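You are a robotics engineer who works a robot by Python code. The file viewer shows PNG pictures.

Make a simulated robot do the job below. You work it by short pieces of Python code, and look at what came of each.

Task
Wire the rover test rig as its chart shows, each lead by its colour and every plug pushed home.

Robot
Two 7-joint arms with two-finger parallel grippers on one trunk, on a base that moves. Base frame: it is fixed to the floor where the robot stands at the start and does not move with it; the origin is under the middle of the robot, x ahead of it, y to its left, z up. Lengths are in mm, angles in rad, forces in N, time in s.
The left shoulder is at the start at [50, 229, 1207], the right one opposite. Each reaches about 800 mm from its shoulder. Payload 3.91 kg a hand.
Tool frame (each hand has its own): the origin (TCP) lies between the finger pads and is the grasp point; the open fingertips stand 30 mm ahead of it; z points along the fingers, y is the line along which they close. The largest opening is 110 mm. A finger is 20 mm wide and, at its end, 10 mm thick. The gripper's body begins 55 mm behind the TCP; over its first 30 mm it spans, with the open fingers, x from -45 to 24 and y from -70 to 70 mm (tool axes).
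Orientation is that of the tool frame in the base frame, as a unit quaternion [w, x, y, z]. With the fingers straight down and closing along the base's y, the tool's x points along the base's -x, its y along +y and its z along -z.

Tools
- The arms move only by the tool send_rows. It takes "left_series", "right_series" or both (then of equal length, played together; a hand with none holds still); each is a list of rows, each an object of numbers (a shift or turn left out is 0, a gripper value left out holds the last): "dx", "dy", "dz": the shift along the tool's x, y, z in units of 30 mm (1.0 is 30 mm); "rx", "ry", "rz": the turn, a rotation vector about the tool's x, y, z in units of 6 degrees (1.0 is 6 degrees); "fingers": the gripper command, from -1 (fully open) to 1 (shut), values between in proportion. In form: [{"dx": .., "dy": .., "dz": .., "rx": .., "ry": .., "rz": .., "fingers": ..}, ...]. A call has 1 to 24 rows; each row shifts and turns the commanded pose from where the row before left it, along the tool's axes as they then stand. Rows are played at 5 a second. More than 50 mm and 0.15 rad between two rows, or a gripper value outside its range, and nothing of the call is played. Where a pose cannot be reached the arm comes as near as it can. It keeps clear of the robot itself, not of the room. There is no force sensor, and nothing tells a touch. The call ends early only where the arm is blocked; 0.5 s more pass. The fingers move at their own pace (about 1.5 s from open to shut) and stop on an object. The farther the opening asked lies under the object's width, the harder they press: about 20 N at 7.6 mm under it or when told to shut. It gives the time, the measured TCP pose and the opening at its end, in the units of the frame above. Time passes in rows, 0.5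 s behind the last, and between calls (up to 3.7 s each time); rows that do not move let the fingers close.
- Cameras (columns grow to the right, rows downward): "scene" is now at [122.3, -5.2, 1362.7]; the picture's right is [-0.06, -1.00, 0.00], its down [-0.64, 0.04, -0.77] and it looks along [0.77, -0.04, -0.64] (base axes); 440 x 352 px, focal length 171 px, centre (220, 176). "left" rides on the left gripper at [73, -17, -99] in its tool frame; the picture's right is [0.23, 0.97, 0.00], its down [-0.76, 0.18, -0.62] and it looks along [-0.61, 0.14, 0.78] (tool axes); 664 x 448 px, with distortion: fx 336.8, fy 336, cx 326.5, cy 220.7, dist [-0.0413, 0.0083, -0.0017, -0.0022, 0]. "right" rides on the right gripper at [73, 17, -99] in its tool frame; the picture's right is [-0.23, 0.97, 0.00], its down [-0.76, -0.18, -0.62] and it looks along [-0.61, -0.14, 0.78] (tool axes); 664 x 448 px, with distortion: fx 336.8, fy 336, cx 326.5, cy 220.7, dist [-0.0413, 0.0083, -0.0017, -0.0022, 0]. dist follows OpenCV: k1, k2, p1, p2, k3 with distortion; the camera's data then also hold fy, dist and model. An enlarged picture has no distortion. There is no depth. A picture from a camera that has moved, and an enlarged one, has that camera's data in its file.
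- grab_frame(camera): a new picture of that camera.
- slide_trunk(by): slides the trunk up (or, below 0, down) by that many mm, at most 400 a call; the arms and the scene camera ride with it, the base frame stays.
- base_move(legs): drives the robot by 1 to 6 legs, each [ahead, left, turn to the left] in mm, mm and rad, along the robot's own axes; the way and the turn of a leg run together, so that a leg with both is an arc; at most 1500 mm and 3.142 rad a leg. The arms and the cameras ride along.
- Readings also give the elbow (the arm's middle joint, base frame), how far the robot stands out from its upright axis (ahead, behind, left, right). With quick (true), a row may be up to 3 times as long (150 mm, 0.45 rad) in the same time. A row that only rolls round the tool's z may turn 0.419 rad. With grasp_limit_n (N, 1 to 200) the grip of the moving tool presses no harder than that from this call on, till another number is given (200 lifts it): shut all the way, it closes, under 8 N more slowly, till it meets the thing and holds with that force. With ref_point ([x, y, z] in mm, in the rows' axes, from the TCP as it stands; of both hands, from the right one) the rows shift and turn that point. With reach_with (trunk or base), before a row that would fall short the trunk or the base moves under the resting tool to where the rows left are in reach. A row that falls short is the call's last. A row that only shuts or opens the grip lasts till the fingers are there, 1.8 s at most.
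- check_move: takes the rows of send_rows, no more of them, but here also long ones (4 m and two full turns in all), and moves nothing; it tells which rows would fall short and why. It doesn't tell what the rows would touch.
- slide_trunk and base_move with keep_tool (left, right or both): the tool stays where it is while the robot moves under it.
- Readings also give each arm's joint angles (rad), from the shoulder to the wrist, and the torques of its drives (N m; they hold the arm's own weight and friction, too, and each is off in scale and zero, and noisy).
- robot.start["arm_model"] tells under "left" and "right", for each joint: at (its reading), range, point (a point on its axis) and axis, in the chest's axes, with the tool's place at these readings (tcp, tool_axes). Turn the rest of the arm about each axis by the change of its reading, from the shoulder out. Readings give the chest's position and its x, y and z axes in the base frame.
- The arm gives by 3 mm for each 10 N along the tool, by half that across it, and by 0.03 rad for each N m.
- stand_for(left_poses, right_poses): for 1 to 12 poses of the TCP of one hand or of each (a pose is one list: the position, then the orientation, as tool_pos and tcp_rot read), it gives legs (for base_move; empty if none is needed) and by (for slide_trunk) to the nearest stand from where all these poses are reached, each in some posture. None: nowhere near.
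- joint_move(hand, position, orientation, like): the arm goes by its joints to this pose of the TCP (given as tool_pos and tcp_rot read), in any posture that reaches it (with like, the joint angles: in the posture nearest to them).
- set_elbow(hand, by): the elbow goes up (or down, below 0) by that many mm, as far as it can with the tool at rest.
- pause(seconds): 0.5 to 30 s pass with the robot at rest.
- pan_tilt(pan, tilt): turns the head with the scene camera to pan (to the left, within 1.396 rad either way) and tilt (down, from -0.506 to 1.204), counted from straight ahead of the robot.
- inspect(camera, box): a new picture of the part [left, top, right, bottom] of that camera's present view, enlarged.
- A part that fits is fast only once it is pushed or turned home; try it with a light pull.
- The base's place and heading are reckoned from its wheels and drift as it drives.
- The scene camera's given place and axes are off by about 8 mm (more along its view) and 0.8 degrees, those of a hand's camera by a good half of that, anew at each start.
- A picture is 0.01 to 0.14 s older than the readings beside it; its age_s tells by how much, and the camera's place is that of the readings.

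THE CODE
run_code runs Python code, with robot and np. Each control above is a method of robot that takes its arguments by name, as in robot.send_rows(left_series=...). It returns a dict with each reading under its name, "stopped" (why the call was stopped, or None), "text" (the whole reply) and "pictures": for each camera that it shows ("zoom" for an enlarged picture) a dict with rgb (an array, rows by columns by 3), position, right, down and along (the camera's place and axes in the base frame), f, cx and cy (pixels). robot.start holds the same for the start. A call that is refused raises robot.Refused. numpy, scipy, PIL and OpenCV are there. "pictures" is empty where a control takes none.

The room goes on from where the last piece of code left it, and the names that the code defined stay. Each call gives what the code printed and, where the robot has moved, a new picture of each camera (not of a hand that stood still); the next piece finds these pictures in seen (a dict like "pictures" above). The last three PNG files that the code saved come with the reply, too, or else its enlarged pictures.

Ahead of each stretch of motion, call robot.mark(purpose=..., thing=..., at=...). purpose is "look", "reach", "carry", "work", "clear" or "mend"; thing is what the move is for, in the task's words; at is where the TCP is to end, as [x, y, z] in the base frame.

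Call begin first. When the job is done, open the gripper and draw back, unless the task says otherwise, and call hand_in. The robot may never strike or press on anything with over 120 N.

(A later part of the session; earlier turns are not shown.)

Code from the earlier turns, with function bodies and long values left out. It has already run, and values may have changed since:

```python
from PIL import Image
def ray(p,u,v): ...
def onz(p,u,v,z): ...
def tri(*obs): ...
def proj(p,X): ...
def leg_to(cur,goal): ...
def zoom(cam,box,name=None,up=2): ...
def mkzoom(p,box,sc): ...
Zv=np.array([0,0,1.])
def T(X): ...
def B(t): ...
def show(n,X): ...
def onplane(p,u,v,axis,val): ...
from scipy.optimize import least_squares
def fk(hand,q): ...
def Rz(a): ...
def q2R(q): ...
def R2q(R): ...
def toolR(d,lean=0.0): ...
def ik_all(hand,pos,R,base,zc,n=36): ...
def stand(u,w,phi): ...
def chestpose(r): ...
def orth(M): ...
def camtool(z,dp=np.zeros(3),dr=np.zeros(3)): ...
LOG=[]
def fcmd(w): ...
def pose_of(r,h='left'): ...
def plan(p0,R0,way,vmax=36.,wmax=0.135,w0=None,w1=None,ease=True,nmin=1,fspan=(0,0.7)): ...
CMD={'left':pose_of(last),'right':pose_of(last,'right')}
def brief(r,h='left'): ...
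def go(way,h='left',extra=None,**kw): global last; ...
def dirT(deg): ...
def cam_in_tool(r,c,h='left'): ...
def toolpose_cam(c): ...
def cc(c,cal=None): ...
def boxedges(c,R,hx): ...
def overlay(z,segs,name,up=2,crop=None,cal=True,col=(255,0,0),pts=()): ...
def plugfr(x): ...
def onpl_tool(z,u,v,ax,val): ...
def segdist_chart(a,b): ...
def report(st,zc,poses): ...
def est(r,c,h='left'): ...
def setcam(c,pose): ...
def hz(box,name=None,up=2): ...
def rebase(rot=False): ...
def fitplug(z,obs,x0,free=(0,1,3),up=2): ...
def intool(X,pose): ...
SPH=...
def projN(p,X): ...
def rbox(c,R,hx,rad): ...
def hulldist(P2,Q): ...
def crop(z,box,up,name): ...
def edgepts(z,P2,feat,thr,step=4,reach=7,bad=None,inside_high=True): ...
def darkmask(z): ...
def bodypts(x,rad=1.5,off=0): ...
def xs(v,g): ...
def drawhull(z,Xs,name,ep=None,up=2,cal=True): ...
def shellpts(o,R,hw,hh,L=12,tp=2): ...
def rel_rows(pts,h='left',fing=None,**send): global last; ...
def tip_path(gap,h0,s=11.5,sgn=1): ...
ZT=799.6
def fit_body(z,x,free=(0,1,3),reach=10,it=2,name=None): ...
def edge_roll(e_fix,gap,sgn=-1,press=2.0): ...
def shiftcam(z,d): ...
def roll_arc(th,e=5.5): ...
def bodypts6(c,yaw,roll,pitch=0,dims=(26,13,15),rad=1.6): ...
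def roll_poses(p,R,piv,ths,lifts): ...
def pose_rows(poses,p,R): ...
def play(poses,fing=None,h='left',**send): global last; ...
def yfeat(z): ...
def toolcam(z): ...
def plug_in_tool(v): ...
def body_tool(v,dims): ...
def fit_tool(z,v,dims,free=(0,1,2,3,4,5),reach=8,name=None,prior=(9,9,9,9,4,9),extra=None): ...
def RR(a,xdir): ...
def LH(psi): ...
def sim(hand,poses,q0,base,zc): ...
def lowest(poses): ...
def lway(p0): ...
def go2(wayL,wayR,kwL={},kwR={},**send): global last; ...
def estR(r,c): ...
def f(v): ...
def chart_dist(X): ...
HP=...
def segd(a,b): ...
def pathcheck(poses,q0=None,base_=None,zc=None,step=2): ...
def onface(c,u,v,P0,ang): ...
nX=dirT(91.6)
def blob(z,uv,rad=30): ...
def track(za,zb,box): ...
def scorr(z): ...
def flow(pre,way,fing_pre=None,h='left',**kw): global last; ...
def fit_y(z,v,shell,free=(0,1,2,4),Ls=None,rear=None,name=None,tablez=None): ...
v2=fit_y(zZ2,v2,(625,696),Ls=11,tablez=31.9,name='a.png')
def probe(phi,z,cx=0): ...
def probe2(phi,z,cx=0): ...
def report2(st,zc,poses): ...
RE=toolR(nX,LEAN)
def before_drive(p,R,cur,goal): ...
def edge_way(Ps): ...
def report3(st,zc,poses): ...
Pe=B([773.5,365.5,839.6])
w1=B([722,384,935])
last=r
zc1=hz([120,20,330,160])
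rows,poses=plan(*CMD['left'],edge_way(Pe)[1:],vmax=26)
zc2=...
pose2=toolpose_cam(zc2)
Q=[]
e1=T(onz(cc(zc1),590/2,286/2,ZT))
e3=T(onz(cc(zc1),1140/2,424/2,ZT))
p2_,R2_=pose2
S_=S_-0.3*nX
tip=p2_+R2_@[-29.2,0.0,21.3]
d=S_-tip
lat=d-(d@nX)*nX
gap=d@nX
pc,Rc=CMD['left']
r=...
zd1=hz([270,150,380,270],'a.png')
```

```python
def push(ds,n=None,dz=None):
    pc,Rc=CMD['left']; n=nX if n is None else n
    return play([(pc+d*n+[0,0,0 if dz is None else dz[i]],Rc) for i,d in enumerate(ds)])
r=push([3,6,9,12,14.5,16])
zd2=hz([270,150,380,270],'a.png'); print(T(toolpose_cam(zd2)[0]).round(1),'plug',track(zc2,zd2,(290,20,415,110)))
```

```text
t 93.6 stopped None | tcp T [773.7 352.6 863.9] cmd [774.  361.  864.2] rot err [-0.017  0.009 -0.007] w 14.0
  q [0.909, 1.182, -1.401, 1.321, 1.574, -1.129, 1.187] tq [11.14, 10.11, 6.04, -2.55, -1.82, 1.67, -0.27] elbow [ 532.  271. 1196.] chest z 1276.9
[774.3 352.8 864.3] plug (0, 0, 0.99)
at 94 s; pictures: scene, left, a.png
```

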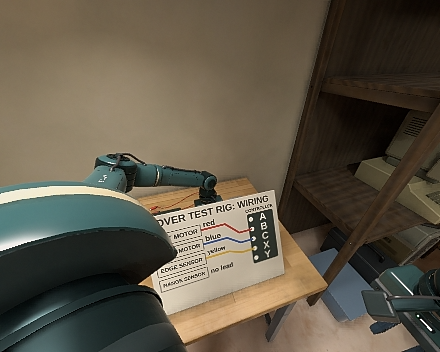

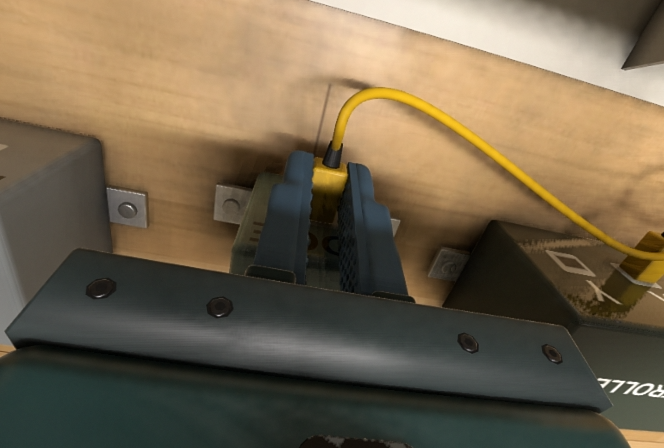

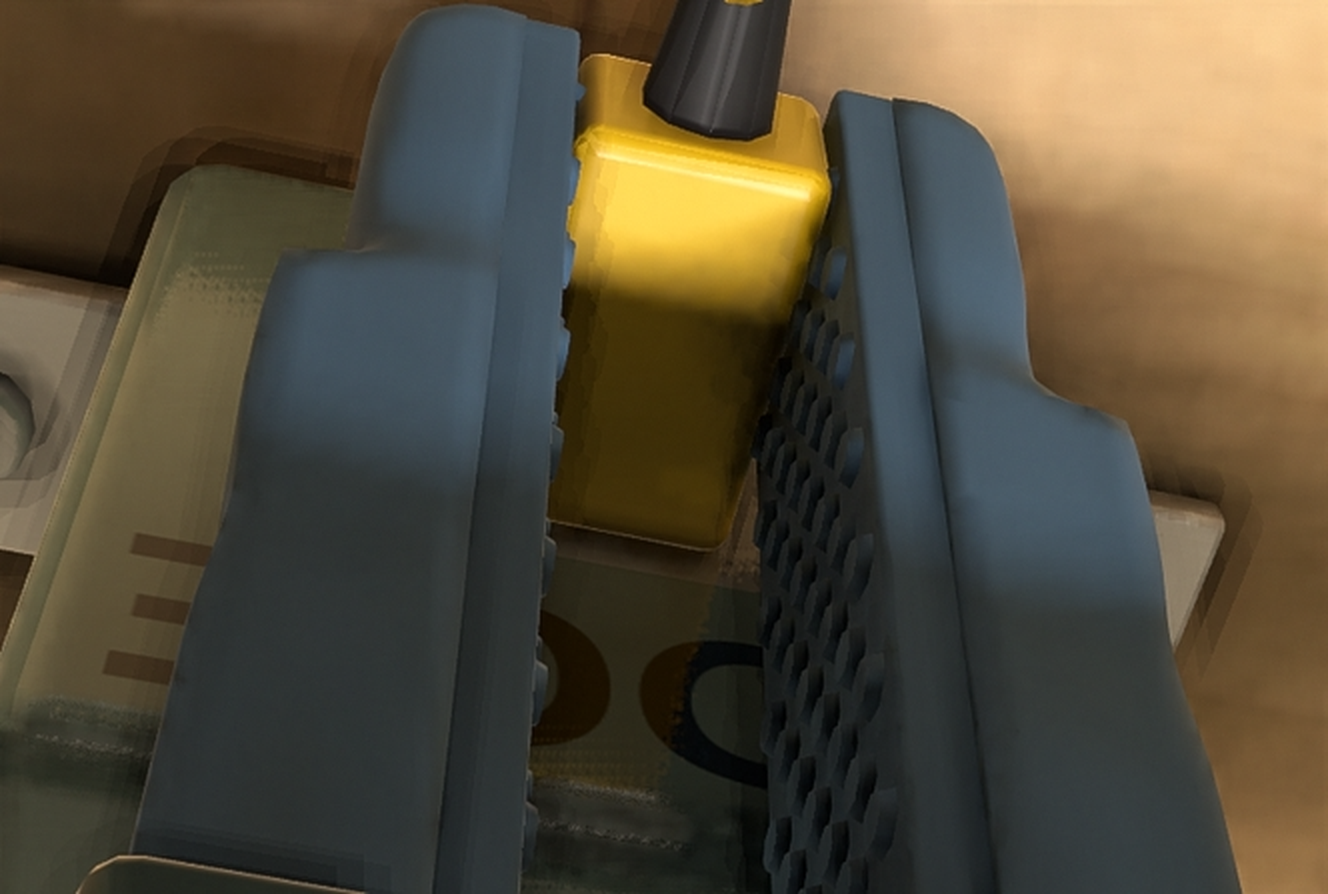

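```python
r=push([1.5,3])
zd3=hz([270,150,380,270],'a.png',1); print(T(toolpose_cam(zd3)[0]).round(1),'letter',track(zd2,zd3,(270,295,380,395)),'plug',track(zd2,zd3,(290,20,415,110)))
r=push([-4,-8,-12,-14.5])
zd4=hz([270,150,380,270],'b.png',1); print(T(toolpose_cam(zd4)[0]).round(1),'letter',track(zd2,zd4,(270,295,380,395)),'plug',track(zd2,zd4,(290,20,415,110)))
```

```text
t 94.1 stopped None | tcp T [773.8 352.9 863.9] cmd [773.9 364.  864.2] rot err [-0.021  0.011 -0.004] w 14.0
  q [0.909, 1.176, -1.401, 1.309, 1.58, -1.134, 1.178] tq [13.17, 11.46, 6.47, -3.92, -2.51, 2.32, -0.26] elbow [ 533.  270. 1196.] chest z 1276.2
[773.8 352.6 863.8] letter (1, -1, 0.97) plug (0, 0, 1.0)
t 95.1 stopped None | tcp T [773.6 352.2 863.4] cmd [774.4 349.5 864.2] rot err [ 0.001 -0.005 -0.002] w 14.0
  q [0.904, 1.196, -1.401, 1.356, 1.545, -1.11, 1.222] tq [8.01, 5.84, 3.33, 3.4, 0.86, -0.46, -0.03] elbow [ 528.  275. 1198.] chest z 1275.9
[773.4 352.3 863.5] letter (-1, 4, 0.92) plug (0, 0, 1.0)
at 95 s; pictures: scene, a.png, b.png
```

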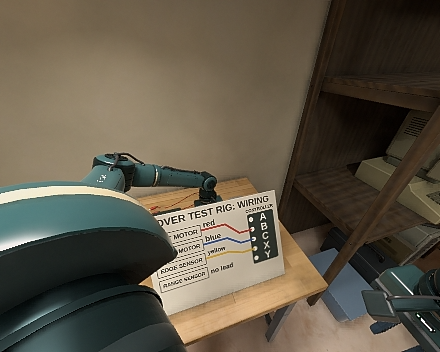

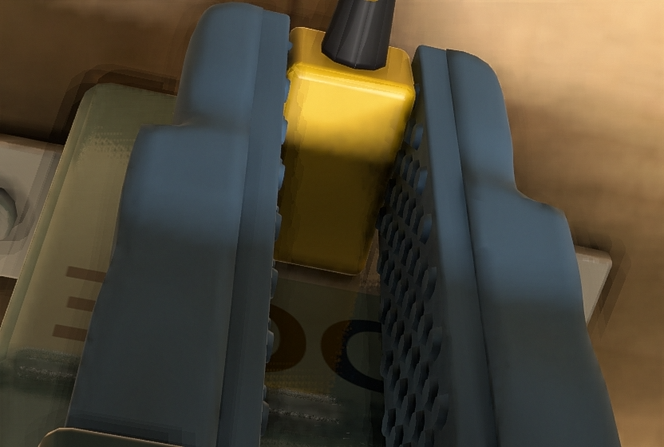

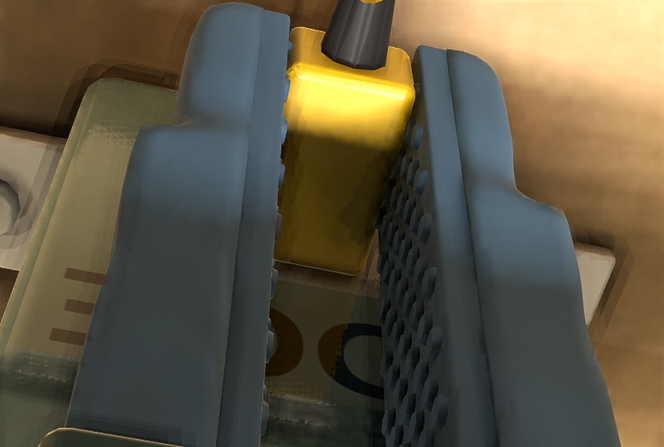

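```python
pc,Rc=CMD['left']
robot.mark(purpose='clear',thing='yellow plug in the edge sensor',at=B([760,392,936]).round().tolist())
r=play([(pc+3.5*nX,Rc)]*3,fing=[None,fcmd(26),None])
zd5=hz([200,100,460,290],'a.png')
rebase(rot=True); p0,R0=CMD['left']
way=[(B([774,356,918]),R0),(B([760,392,936]),R0)]
pre=[(p0+[0,0,13]-2.5*nX,R0),(p0+[0,0,32]-3*nX,R0)]
rows,poses=plan(*pre[-1],way,vmax=26); pathcheck(pre+poses,step=1)
r=flow(pre,way,vmax=26)
zd6=hz([130,0,520,260],'b.png')
```

```text
t 96.0 stopped None | tcp T [773.  351.8 864.8] cmd [774.3 353.  864.2] rot err [-0.008  0.    -0.002] w 26.0
  q [0.904, 1.19, -1.4, 1.346, 1.553, -1.117, 1.211] tq [8.79, 7.13, 4.17, 1.77, 0.13, 0.05, -0.07] elbow [ 529.  273. 1196.] chest z 1276.5
0 [774. 349. 877.] hand 46 low 46 wrist 132 fore 105 upper 142 elb [ 525.  273. 1203.] [ 0.9  1.2 -1.4  1.4  1.6 -1.1  1.2]
1 [774. 349. 896.] hand 36 low 65 wrist 132 fore 114 upper 151 elb [ 519.  273. 1211.] [ 0.9  1.2 -1.4  1.4  1.6 -1.2  1.2]
2 [775. 351. 908.] hand 32 low 77 wrist 137 fore 120 upper 155 elb [ 516.  274. 1215.] [ 1.   1.3 -1.4  1.4  1.6 -1.2  1.2]
3 [772. 361. 924.] hand 33 low 93 wrist 150 fore 132 upper 161 elb [ 513.  274. 1221.] [ 1.   1.3 -1.4  1.4  1.6 -1.2  1.2]
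4 [765. 380. 934.] hand 45 low 103 wrist 171 fore 143 upper 164 elb [ 512.  275. 1224.] [ 1.   1.3 -1.3  1.4  1.6 -1.3  1.2]
5 [760. 392. 936.] hand 57 low 105 wrist 183 fore 147 upper 165 elb [ 512.  275. 1224.] [ 1.   1.3 -1.3  1.3  1.6 -1.3  1.1]
t 97.6 stopped None | tcp T [761.2 392.2 935.6] cmd [760. 392. 936.] rot err [-0.004 -0.     0.001] w 26.0
  q [1.054, 1.286, -1.386, 1.333, 1.62, -1.283, 1.112] tq [8.54, 5.66, 4.03, 1.74, 0.05, 0.08, -0.05] elbow [ 510.  273. 1225.] chest z 1274.2
at 98 s; pictures: scene, left, a.png, b.png
```

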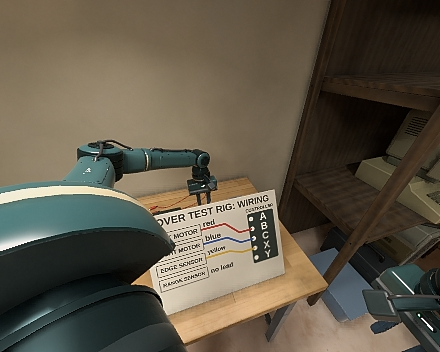

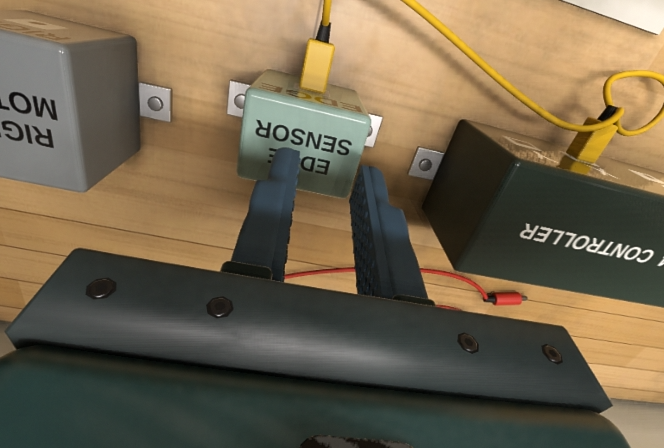

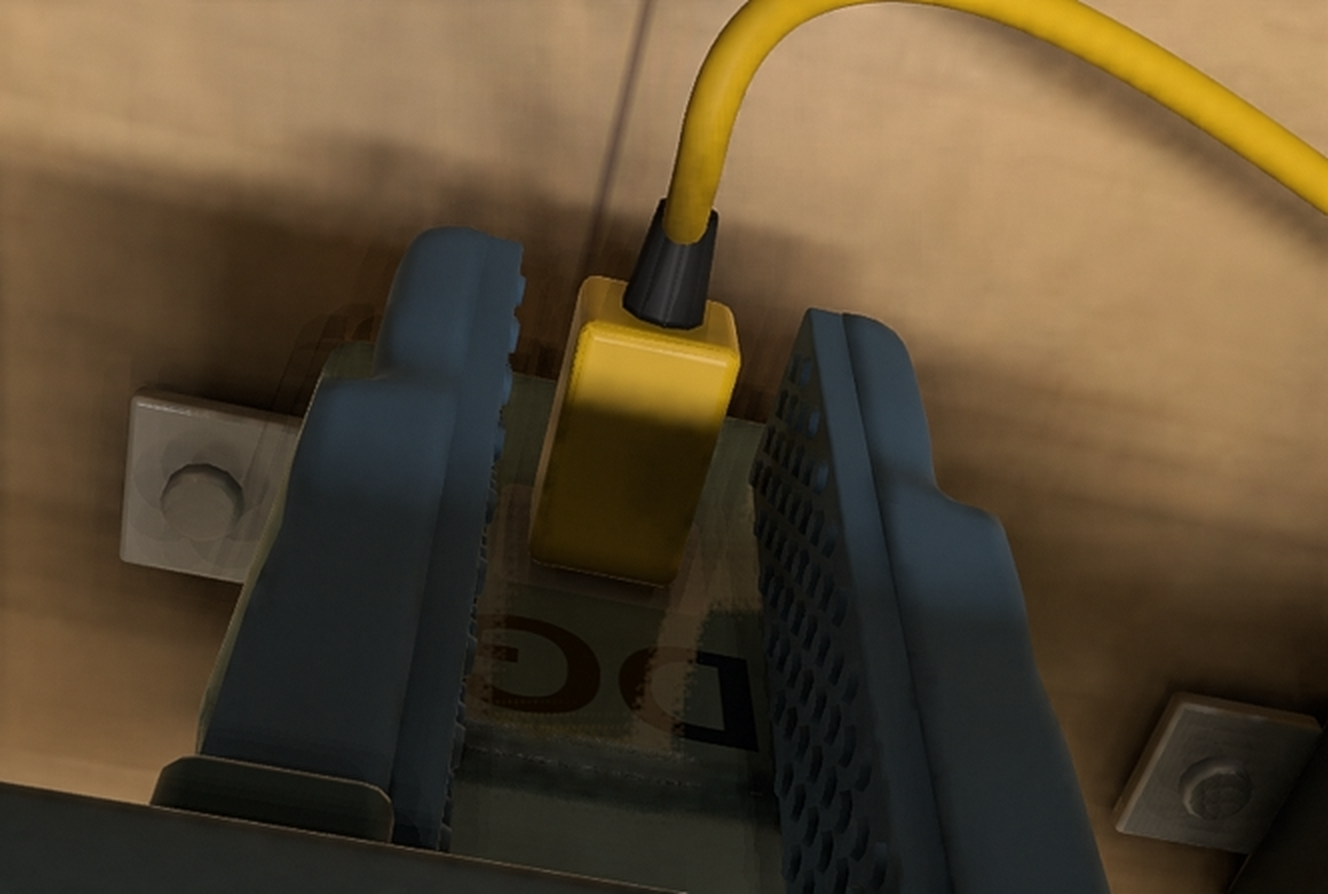

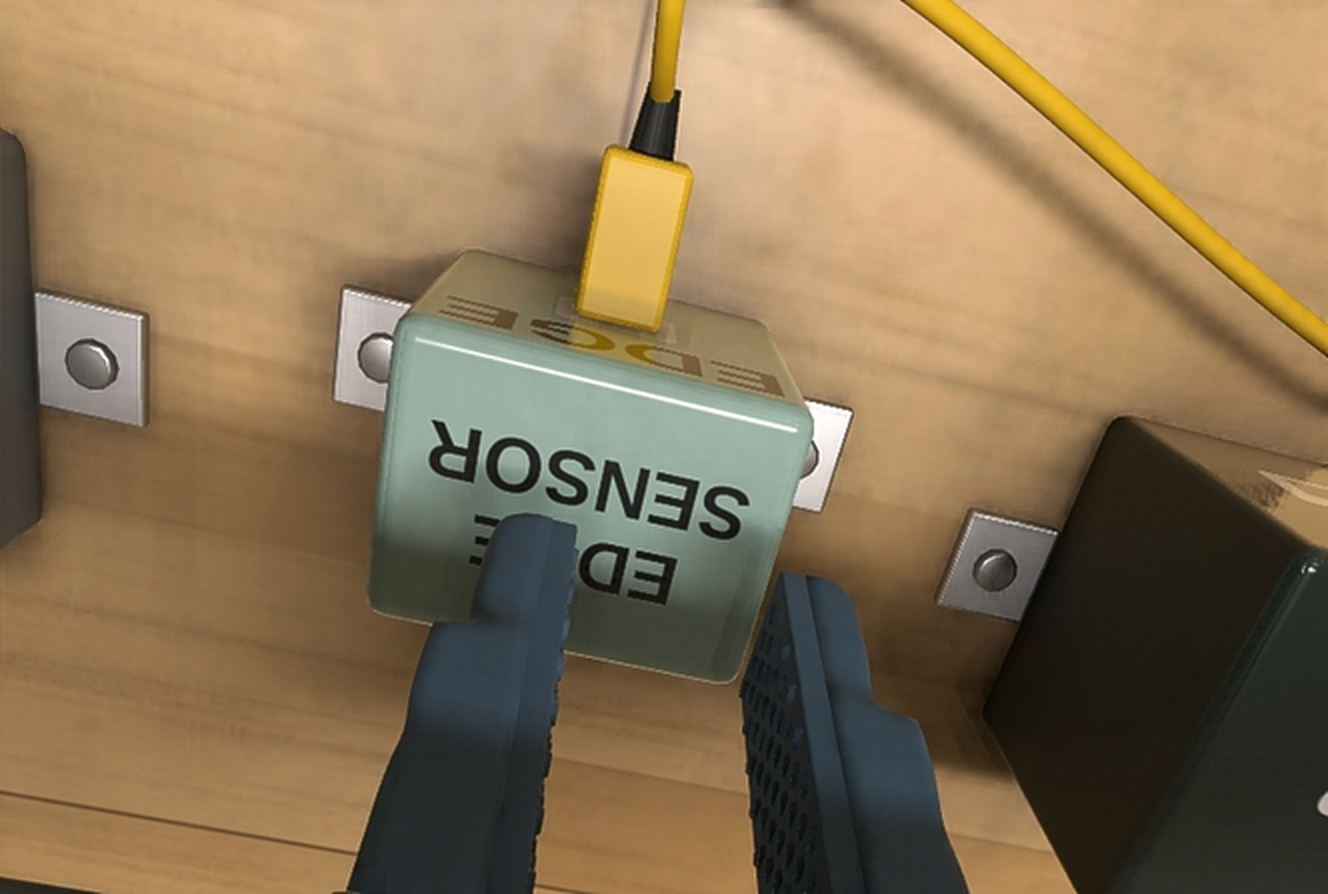

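```python
zRM1=hz([0,0,190,130],'a.png'); pose_=toolpose_cam(zRM1); cL=cc(setcam(seen['left'],pose_))
show('rm bottom fl',onz(cL,134,37,ZT)); show('rm screw',onz(cL,155,103,ZT+5)); show('red near tip',onz(cL,527,300,ZT+7)); show('red near boot',onz(cL,485,296,ZT+7))
PB2=(('b2',[383,124,832],toolR(dirT(14))),('b1',[391,86,832],toolR(dirT(13))),('C',[530,327,865],toolR(nX)))
for st in ((380,-258,52),):
    b=stand(*st)
    for nm,pos,R in PB2:
        res=ik_all('left',B(pos),R,b,1275); print(st,nm,[(s[0],round(segd(s[2],s[3]))) for s in res],res[len(res)//2][1].round(1))
cur=last['robot x, y, heading']; st1=stand(380,-258,52); mid=stand(540,-266,61.4)
def legpath(cur,leg,n=8):
    out=[]
    for s in np.linspace(0,1,n+1):
        a,l,th=np.array(leg)*s; V=np.eye(2) if abs(th)<1e-6 else np.array([[np.sin(th),-(1-np.cos(th))],[1-np.cos(th),np.sin(th)]])/th
        d=Rz(cur[2])[:2,:2]@V@[a,l]; out.append((cur[0]+d[0],cur[1]+d[1],cur[2]+th))
    return out
lg=leg_to(cur,st1)
for s in legpath(cur,lg):
    p,R=before_drive(*pose_,s,cur); t=T([s[0],s[1],0]); print(t.round(),'to edge',round(4+0.028*(t[0]-365)-t[1]),T(p).round(),round(chart_dist(p+HP@R.T).min()))
```

```text
rm bottom fl [893. 371. 800.]
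rm screw [877. 409. 805.]
red near tip [513. 512. 807.]
red near boot [560. 517. 807.]
(380, -258, 52) b2 [(0, 191), (15, 191), (30, 191), (45, 191), (60, 191), (75, 191), (90, 191), (105, 191), (120, 191), (135, 191)] [-0.3  1.  -0.4  2.2  0.7 -1.4  0.3]
(380, -258, 52) b1 [(0, 200), (15, 200), (30, 200), (45, 200), (60, 200), (75, 200), (90, 200), (105, 200), (120, 200)] [-0.4  0.8 -0.4  2.2  0.5 -1.5  0.3]
(380, -258, 52) C [(0, 75), (15, 82), (30, 87), (45, 90), (60, 91), (75, 92), (90, 92), (105, 92), (120, 92), (135, 92)] [ 0.7  0.9 -0.9  1.3  1.1 -1.4  1.3]
[ 636. -251.    0.] to edge 262 [761. 393. 936.] 58
[ 604. -249.    0.] to edge 260 [716. 397. 936.] 62
[ 572. -249.    0.] to edge 258 [670. 400. 936.] 65
[ 540. -249.    0.] to edge 257 [625. 402. 936.] 67
[ 508. -249.    0.] to edge 257 [579. 403. 936.] 68
[ 476. -250.    0.] to edge 257 [534. 403. 936.] 69
[ 444. -252.    0.] to edge 258 [488. 402. 936.] 82
[ 412. -255.    0.] to edge 260 [443. 400. 936.] 100
[ 380. -258.    0.] to edge 262 [398. 398. 936.] 129
at 98 s; pictures: a.png
```

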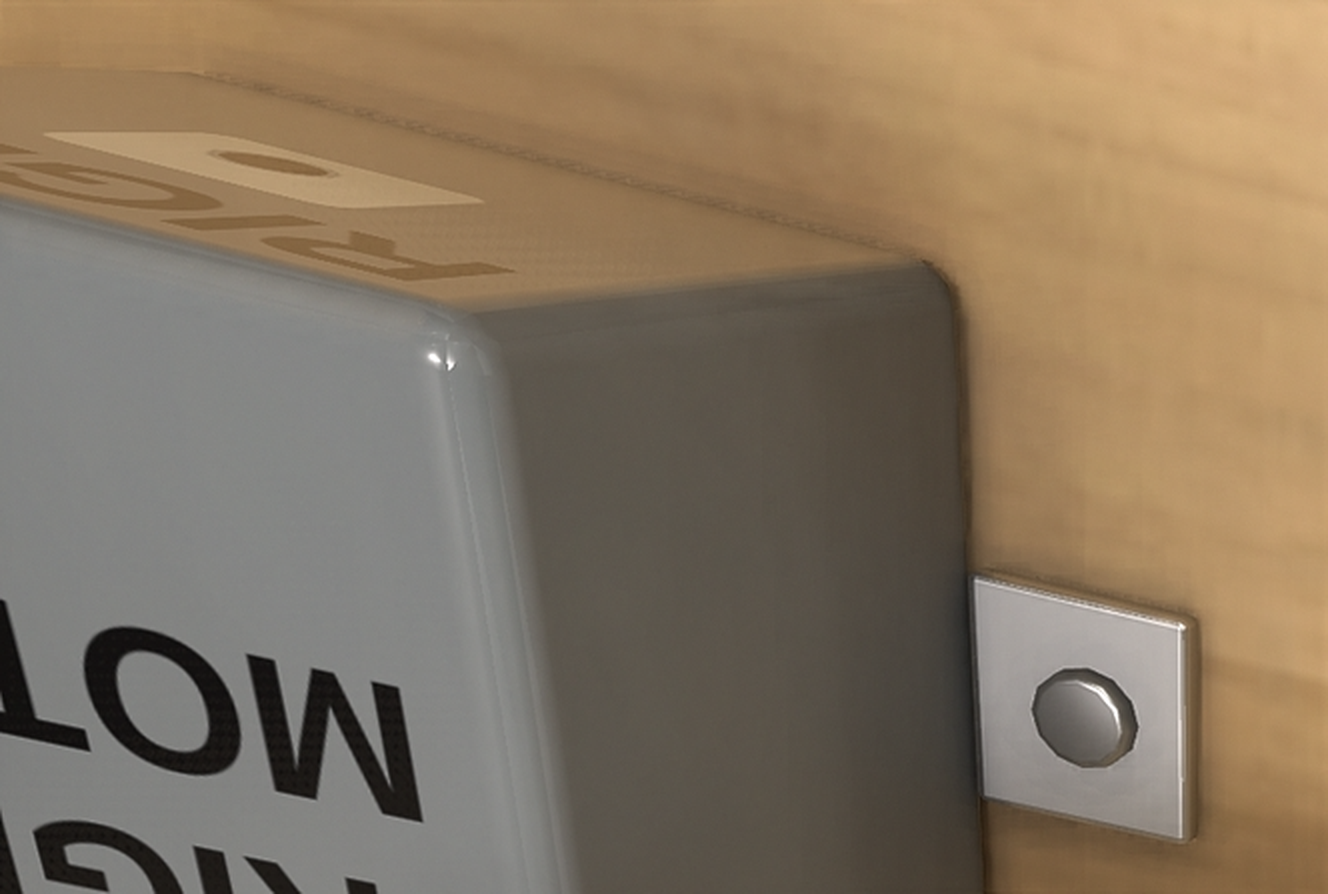

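```python
show('RM socket',onz(cc(zRM1),273/2,162/2,839.5))
st1=stand(380,-262,52)
robot.mark(purpose='reach',thing='blue lead, first plug',at=B([383,124,832]).round().tolist())
r=robot.base_move(legs=[leg_to(cur,st1)]); last=r; LOG.append(r); print(r['stopped'],T(r['robot x, y, heading'][:2]+[0]),72-np.degrees(r['robot x, y, heading'][2]))
rebase(rot=True); brief(r)
ze0=hz([0,0,664,448],'b.png',1); cL0=cc(setcam(robot.grab_frame(camera='left')['pictures']['left'],toolpose_cam(ze0)))
way=[(B([390,300,930]),toolR(dirT(70),0.05)),(B([382,124,868]),toolR(dirT(14)))]
rows,poses=plan(*CMD['left'],way); pathcheck(poses,step=3)
if not r['stopped']:
    r=flow([],way,w0=26,w1=26)
    ze1=hz([235,85,415,225],'a.png')
```

```text
RM socket [925. 370. 840.]
None [ 377.87884969 -265.62986458    0.        ] 52.061068729447356
t 99.8 stopped None | tcp T [393.8 390.1 934.9] cmd [393.9 389.8 935.6] rot err [-0.002 -0.002 -0.001] w 26.0
  q [1.052, 1.285, -1.388, 1.335, 1.618, -1.283, 1.114] tq [8.93, 6.23, 4.05, 1.5, 0.16, 0.13, -0.1] elbow [ 170.  235. 1222.] chest z 1274.4
0 [393. 380. 935.] hand 125 low 105 wrist 239 fore 239 upper 410 elb [ 164.  232. 1228.] [ 1.   1.3 -1.4  1.4  1.6 -1.3  1.1]
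3 [391. 317. 932.] hand 122 low 101 wrist 195 fore 195 upper 427 elb [ 138.  222. 1240.] [ 1.   1.4 -1.4  1.7  1.5 -1.2  1. ]
6 [388. 252. 921.] hand 97 low 91 wrist 173 fore 173 upper 435 elb [ 125.  215. 1244.] [ 1.   1.5 -1.5  2.   1.3 -1.1  0.8]
9 [385. 183. 896.] hand 103 low 66 wrist 180 fore 180 upper 432 elb [ 127.  215. 1235.] [ 0.9  1.4 -1.6  2.2  1.1 -1.1  0.7]
12 [382. 124. 868.] hand 134 low 38 wrist 200 fore 200 upper 420 elb [ 142.  219. 1212.] [ 0.8  1.3 -1.6  2.2  0.9 -1.1  0.7]
t 103.0 stopped None | tcp T [379.7 125.2 865.6] cmd [382. 124. 868.] rot err [-0.002  0.    -0.002] w 26.0
  q [0.745, 1.349, -1.593, 2.241, 0.848, -1.077, 0.661] tq [5.44, 5.85, 2.56, 4.17, 0.14, 0.07, -0.09] elbow [ 137.  217. 1210.] chest z 1274.4
at 103 s; pictures: scene, right, left, b.png, a.png
```

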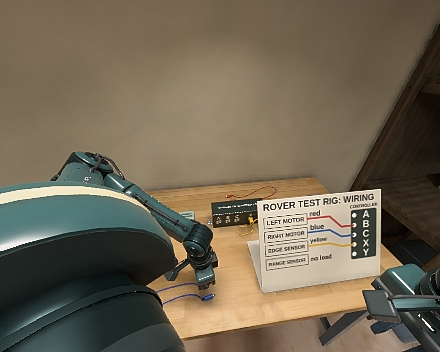

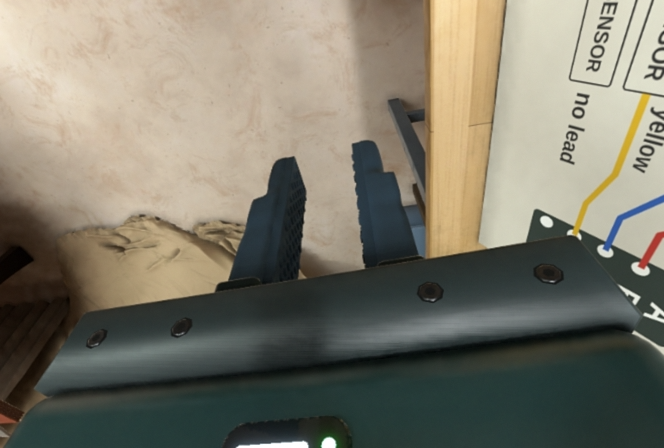

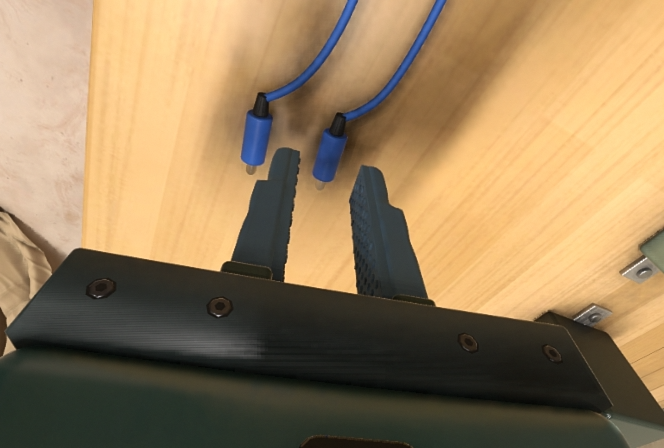

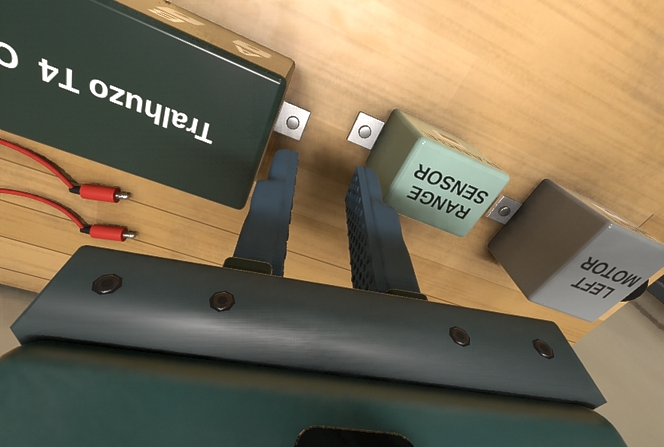

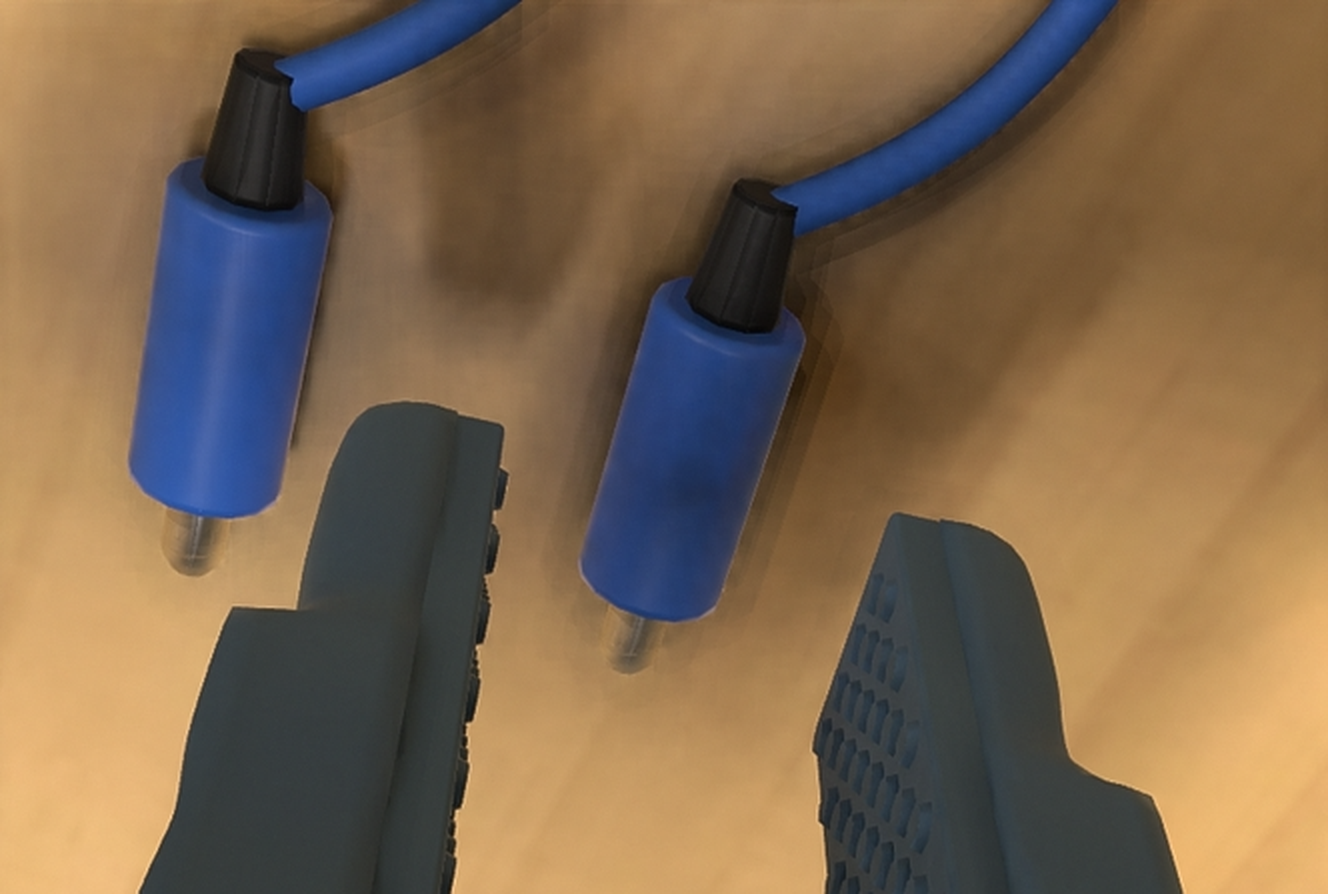

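```python
ANG=np.linspace(0,2*np.pi,40,endpoint=False)
def cylpts(o,a,L,rad,ch=0.8):
    b=np.cross(a,[0,0,1.]); b/=np.linalg.norm(b); c=np.cross(a,b); ring=np.outer(np.cos(ANG),b)+np.outer(np.sin(ANG),c)
    return np.vstack([o-a*s+ring*k for s,k in ((0,rad-ch),(ch,rad),(L-ch,rad),(L,rad-ch))])
def pinpts(o,a,Lp,rp=2.75):
    return np.vstack([o+a*(Lp-rp)+SPH*rp,cylpts(o+a*0.1,a,0.1,rp,0)])
def cfeat(z,col):
    a=z['rgb'].astype(float)
    if col=='blue': return (a[...,2]-a[...,0])/(a[...,2]+a[...,0]+15)-0.22+0.45
    return (a[...,0]-a[...,1])/(a[...,0]+a[...,1]+15)-0.42+0.45
def greymask(z):
    a=z['rgb'].astype(float); return (a.max(2)-a.min(2)<0.3*a.max(2)+3)&(a.max(2)<75)
def fit_cyl(z,x,col,free=(0,1,3),reach=12,name=None,Lp=11,ontable=True):
    """x: u,w,z of the body's front centre, yaw, pitch, L, r"""
    x=np.array(x,float); free=list(free); c=cc(z)
    def geo(y):
        a=dirT(y[3])*np.cos(np.radians(y[4]))+Zv*np.sin(np.radians(y[4])); o=B(y[:3])
        if ontable: o[2]=ZT+y[6]+max(0,y[5]*a[2])
        return o,a
    for k in range(3):
        ep=edgepts(z,projN(c,cylpts(*geo(x),x[5],x[6])),cfeat(z,col),0.45,bad=greymask(z),reach=reach if k==0 else 6,step=3)
        def f(u):
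            y=x.copy(); y[free]=u; return hulldist(projN(c,cylpts(*geo(y),y[5],y[6])),ep)
        r_=least_squares(f,x[free],loss='soft_l1'); x[free]=r_.x
    o,a=geo(x); x[2]=o[2]; pose=toolpose_cam(z); print(x.round(2),len(ep),'res %.2f'%np.abs(r_.fun).mean(),'tool',intool(o,pose).round(2),(pose[1].T@a).round(3))
    if name: drawhull(z,[cylpts(o,a,x[5],x[6]),pinpts(o,a,Lp)],name,ep)
    return x
def init_cyl(z,front,rear,r=7):
    f_=T(onz(cc(z),front[0]/2,front[1]/2,ZT+r)); b_=T(onz(cc(z),rear[0]/2,rear[1]/2,ZT+r)); d=f_-b_
    return [f_[0],f_[1],ZT+r,np.degrees(np.arctan2(d[1],d[0])),0,np.linalg.norm(d),r]
xb2=fit_cyl(ze1,init_cyl(ze1,(650,575),(730,312)),'blue',free=(0,1,3,5,6),name='a.png')
xb1=fit_cyl(ze1,init_cyl(ze1,(206,475),(250,192)),'blue',free=(0,1,3,5,6),name='b.png')
fit_cyl(ze1,xb2,'blue',free=(0,1,3,4,5,6));fit_cyl(ze1,xb1,'blue',free=(0,1,3,4,5,6))
for n,uv,zz in (('ctrl fl bottom',(294,61),ZT),('red near tip',(131,196),ZT+7),('red near boot',(70,190),ZT+7),('red far tip',(137,235),ZT+7),('red far boot',(80,229),ZT+7)): show(n,onz(cc(ze0),*uv,zz))
```

```text
[397.25 131.86 805.43  13.12   0.    26.97   5.83] 120 res 0.52 tool [-18.26   2.24  60.49] [-1.    -0.014  0.001]
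[405.72  93.64 805.65  11.47   0.    25.79   6.05] 131 res 0.51 tool [-17.3  -36.9   60.26] [-0.999 -0.042  0.001]
[396.51 131.65 805.37  14.34 -11.41  28.56   5.77] 127 res 0.57 tool [-17.5    2.22  60.54] [-0.98   0.008  0.199]
[405.18  93.52 805.58  10.68  -8.69  27.21   5.98] 125 res 0.34 tool [-16.75 -36.88  60.33] [-0.987 -0.056  0.152]
ctrl fl bottom [428. 357. 800.]
red near tip [513. 508. 807.]
red near boot [559. 522. 807.]
red far tip [503. 546. 807.]
red far boot [549. 560. 807.]
at 103 s; pictures: a.png, b.png
```

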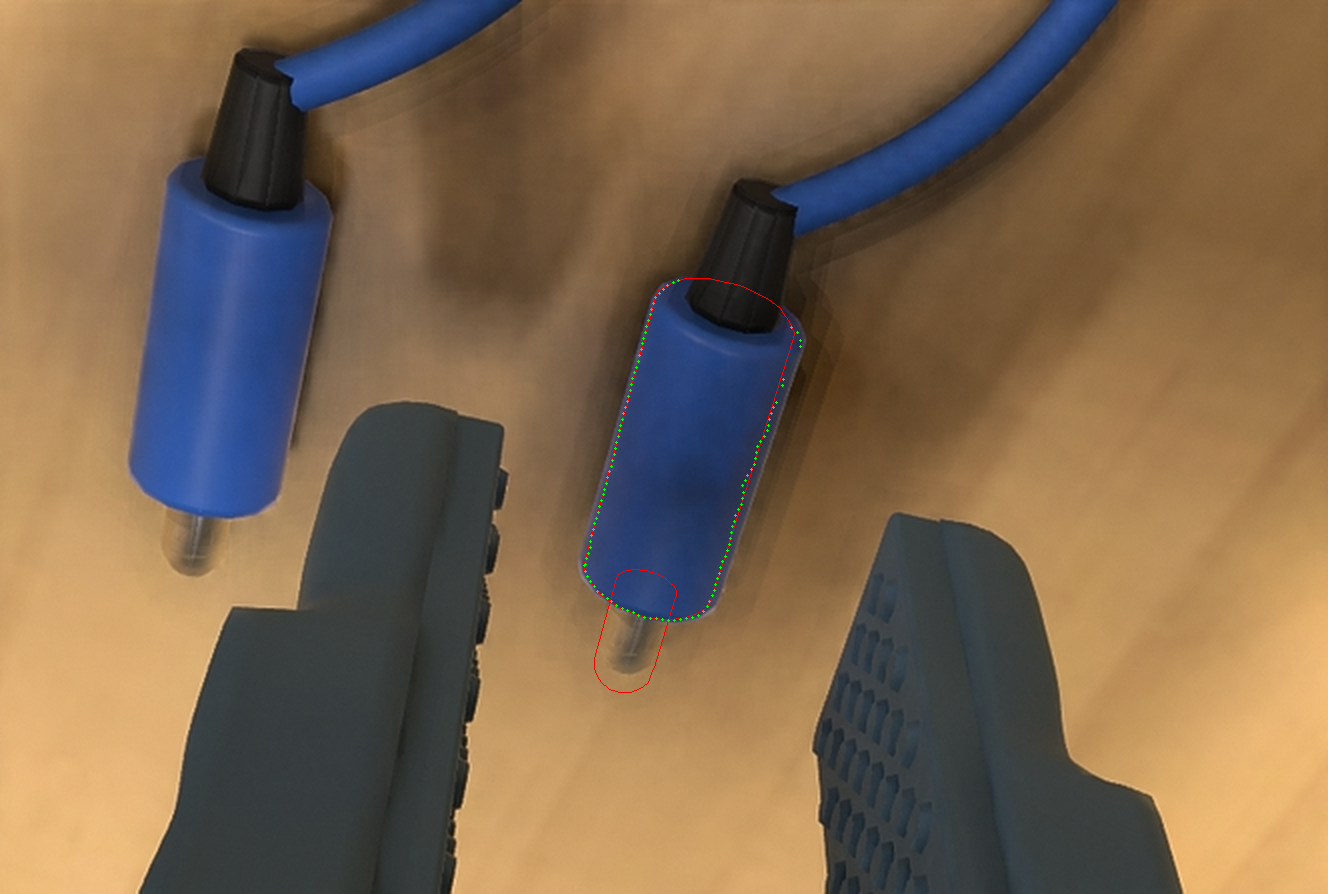

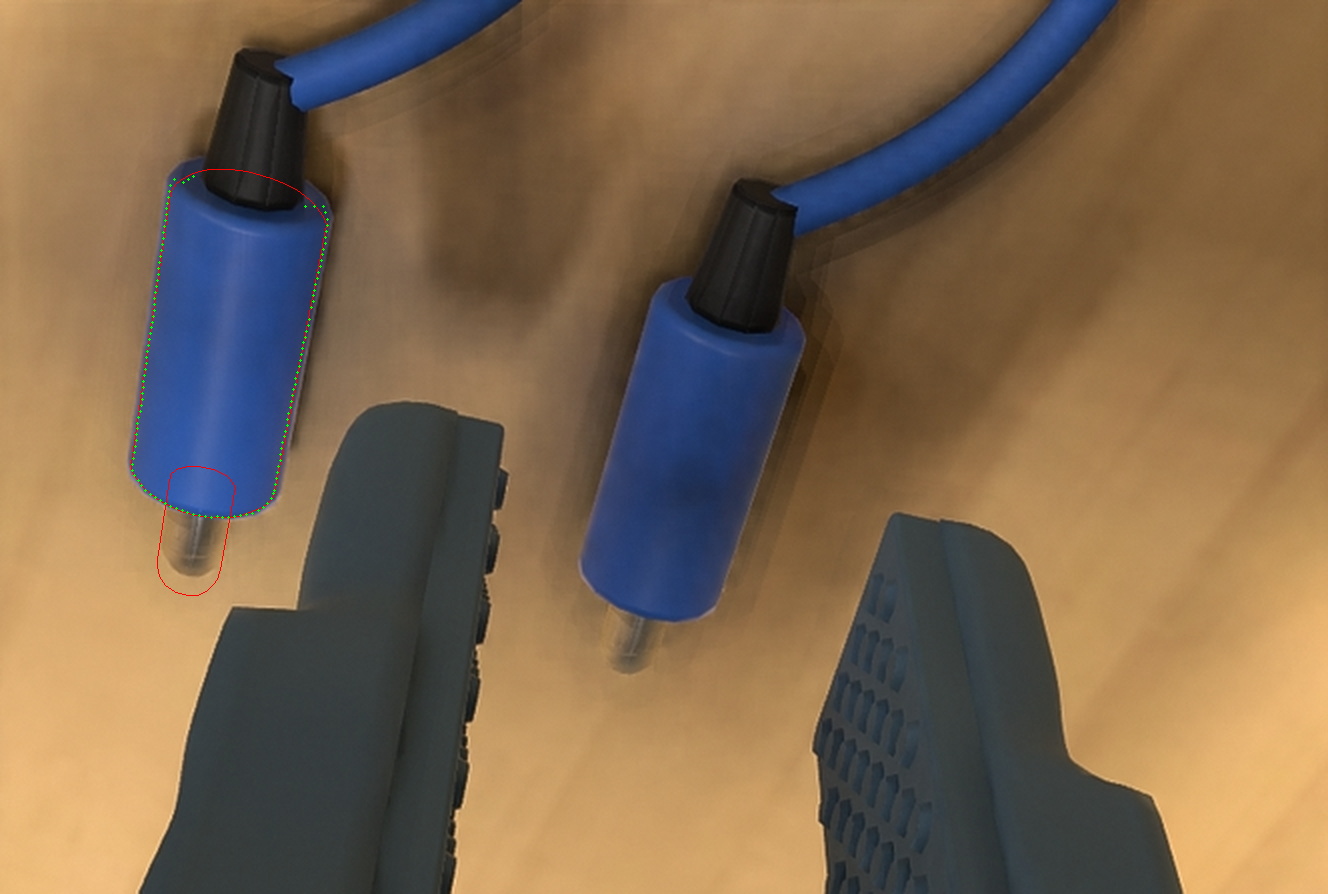

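```python
def cfeat(z,col):
    a=z['rgb'].astype(float)
    if col=='blue': return (a[...,2]-a[...,0])/(a[...,2]+a[...,0]+15)+0.10+0.45
    return (a[...,0]-a[...,1])/(a[...,0]+a[...,1]+15)-0.33+0.45
xb2=fit_cyl(ze1,xb2,'blue',free=(0,1,3,5,6),Lp=9,name='b.png'); xb1=fit_cyl(ze1,xb1,'blue',free=(0,1,3,5,6))
def grasp_cyl(x,back=16.0,h=1.7):
    rebase(rot=True); a=dirT(x[3]); Rg=toolR(a); tg=B([x[0],x[1],ZT+30+h])-back*a
    r=flow([],[(tg+[0,0,15],Rg),(tg,Rg)],vmax=16)
    return rel_rows([(0,0,0)],fing=[1.0])
r=grasp_cyl(xb2)
ze2=hz([270,140,390,270],'a.png'); print(T(toolpose_cam(ze2)[0]).round(1))
```

```text
[396.79 131.66 806.07  12.42   0.    26.74   6.47] 138 res 0.25 tool [-17.77   2.16  59.85] [-1.    -0.026  0.001]
[405.45  93.69 806.08  11.69   0.    26.7    6.48] 142 res 0.27 tool [-17.05 -36.78  59.84] [-0.999 -0.039  0.001]
t 104.2 stopped None | tcp T [381.9 126.9 832.9] cmd [381.2 128.2 831.3] rot err [-0.002  0.     0.003] w 26.0
  q [0.759, 1.279, -1.679, 2.143, 0.803, -1.011, 0.663] tq [4.78, 6.1, 2.41, 4.18, 0.04, 0.15, -0.13] elbow [ 151.  219. 1195.] chest z 1273.4
t 105.0 stopped None | tcp T [381.5 127.1 832.8] cmd [381.2 128.2 831.3] rot err [0.    0.    0.003] w 11.5
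  q [0.757, 1.281, -1.679, 2.143, 0.803, -1.011, 0.661] tq [5.27, 5.51, 2.39, 4.51, 0.09, 0.07, -0.14] elbow [ 151.  219. 1195.] chest z 1273.4
[381.5 126.4 832.1]
at 105 s; pictures: scene, left, b.png, a.png
```

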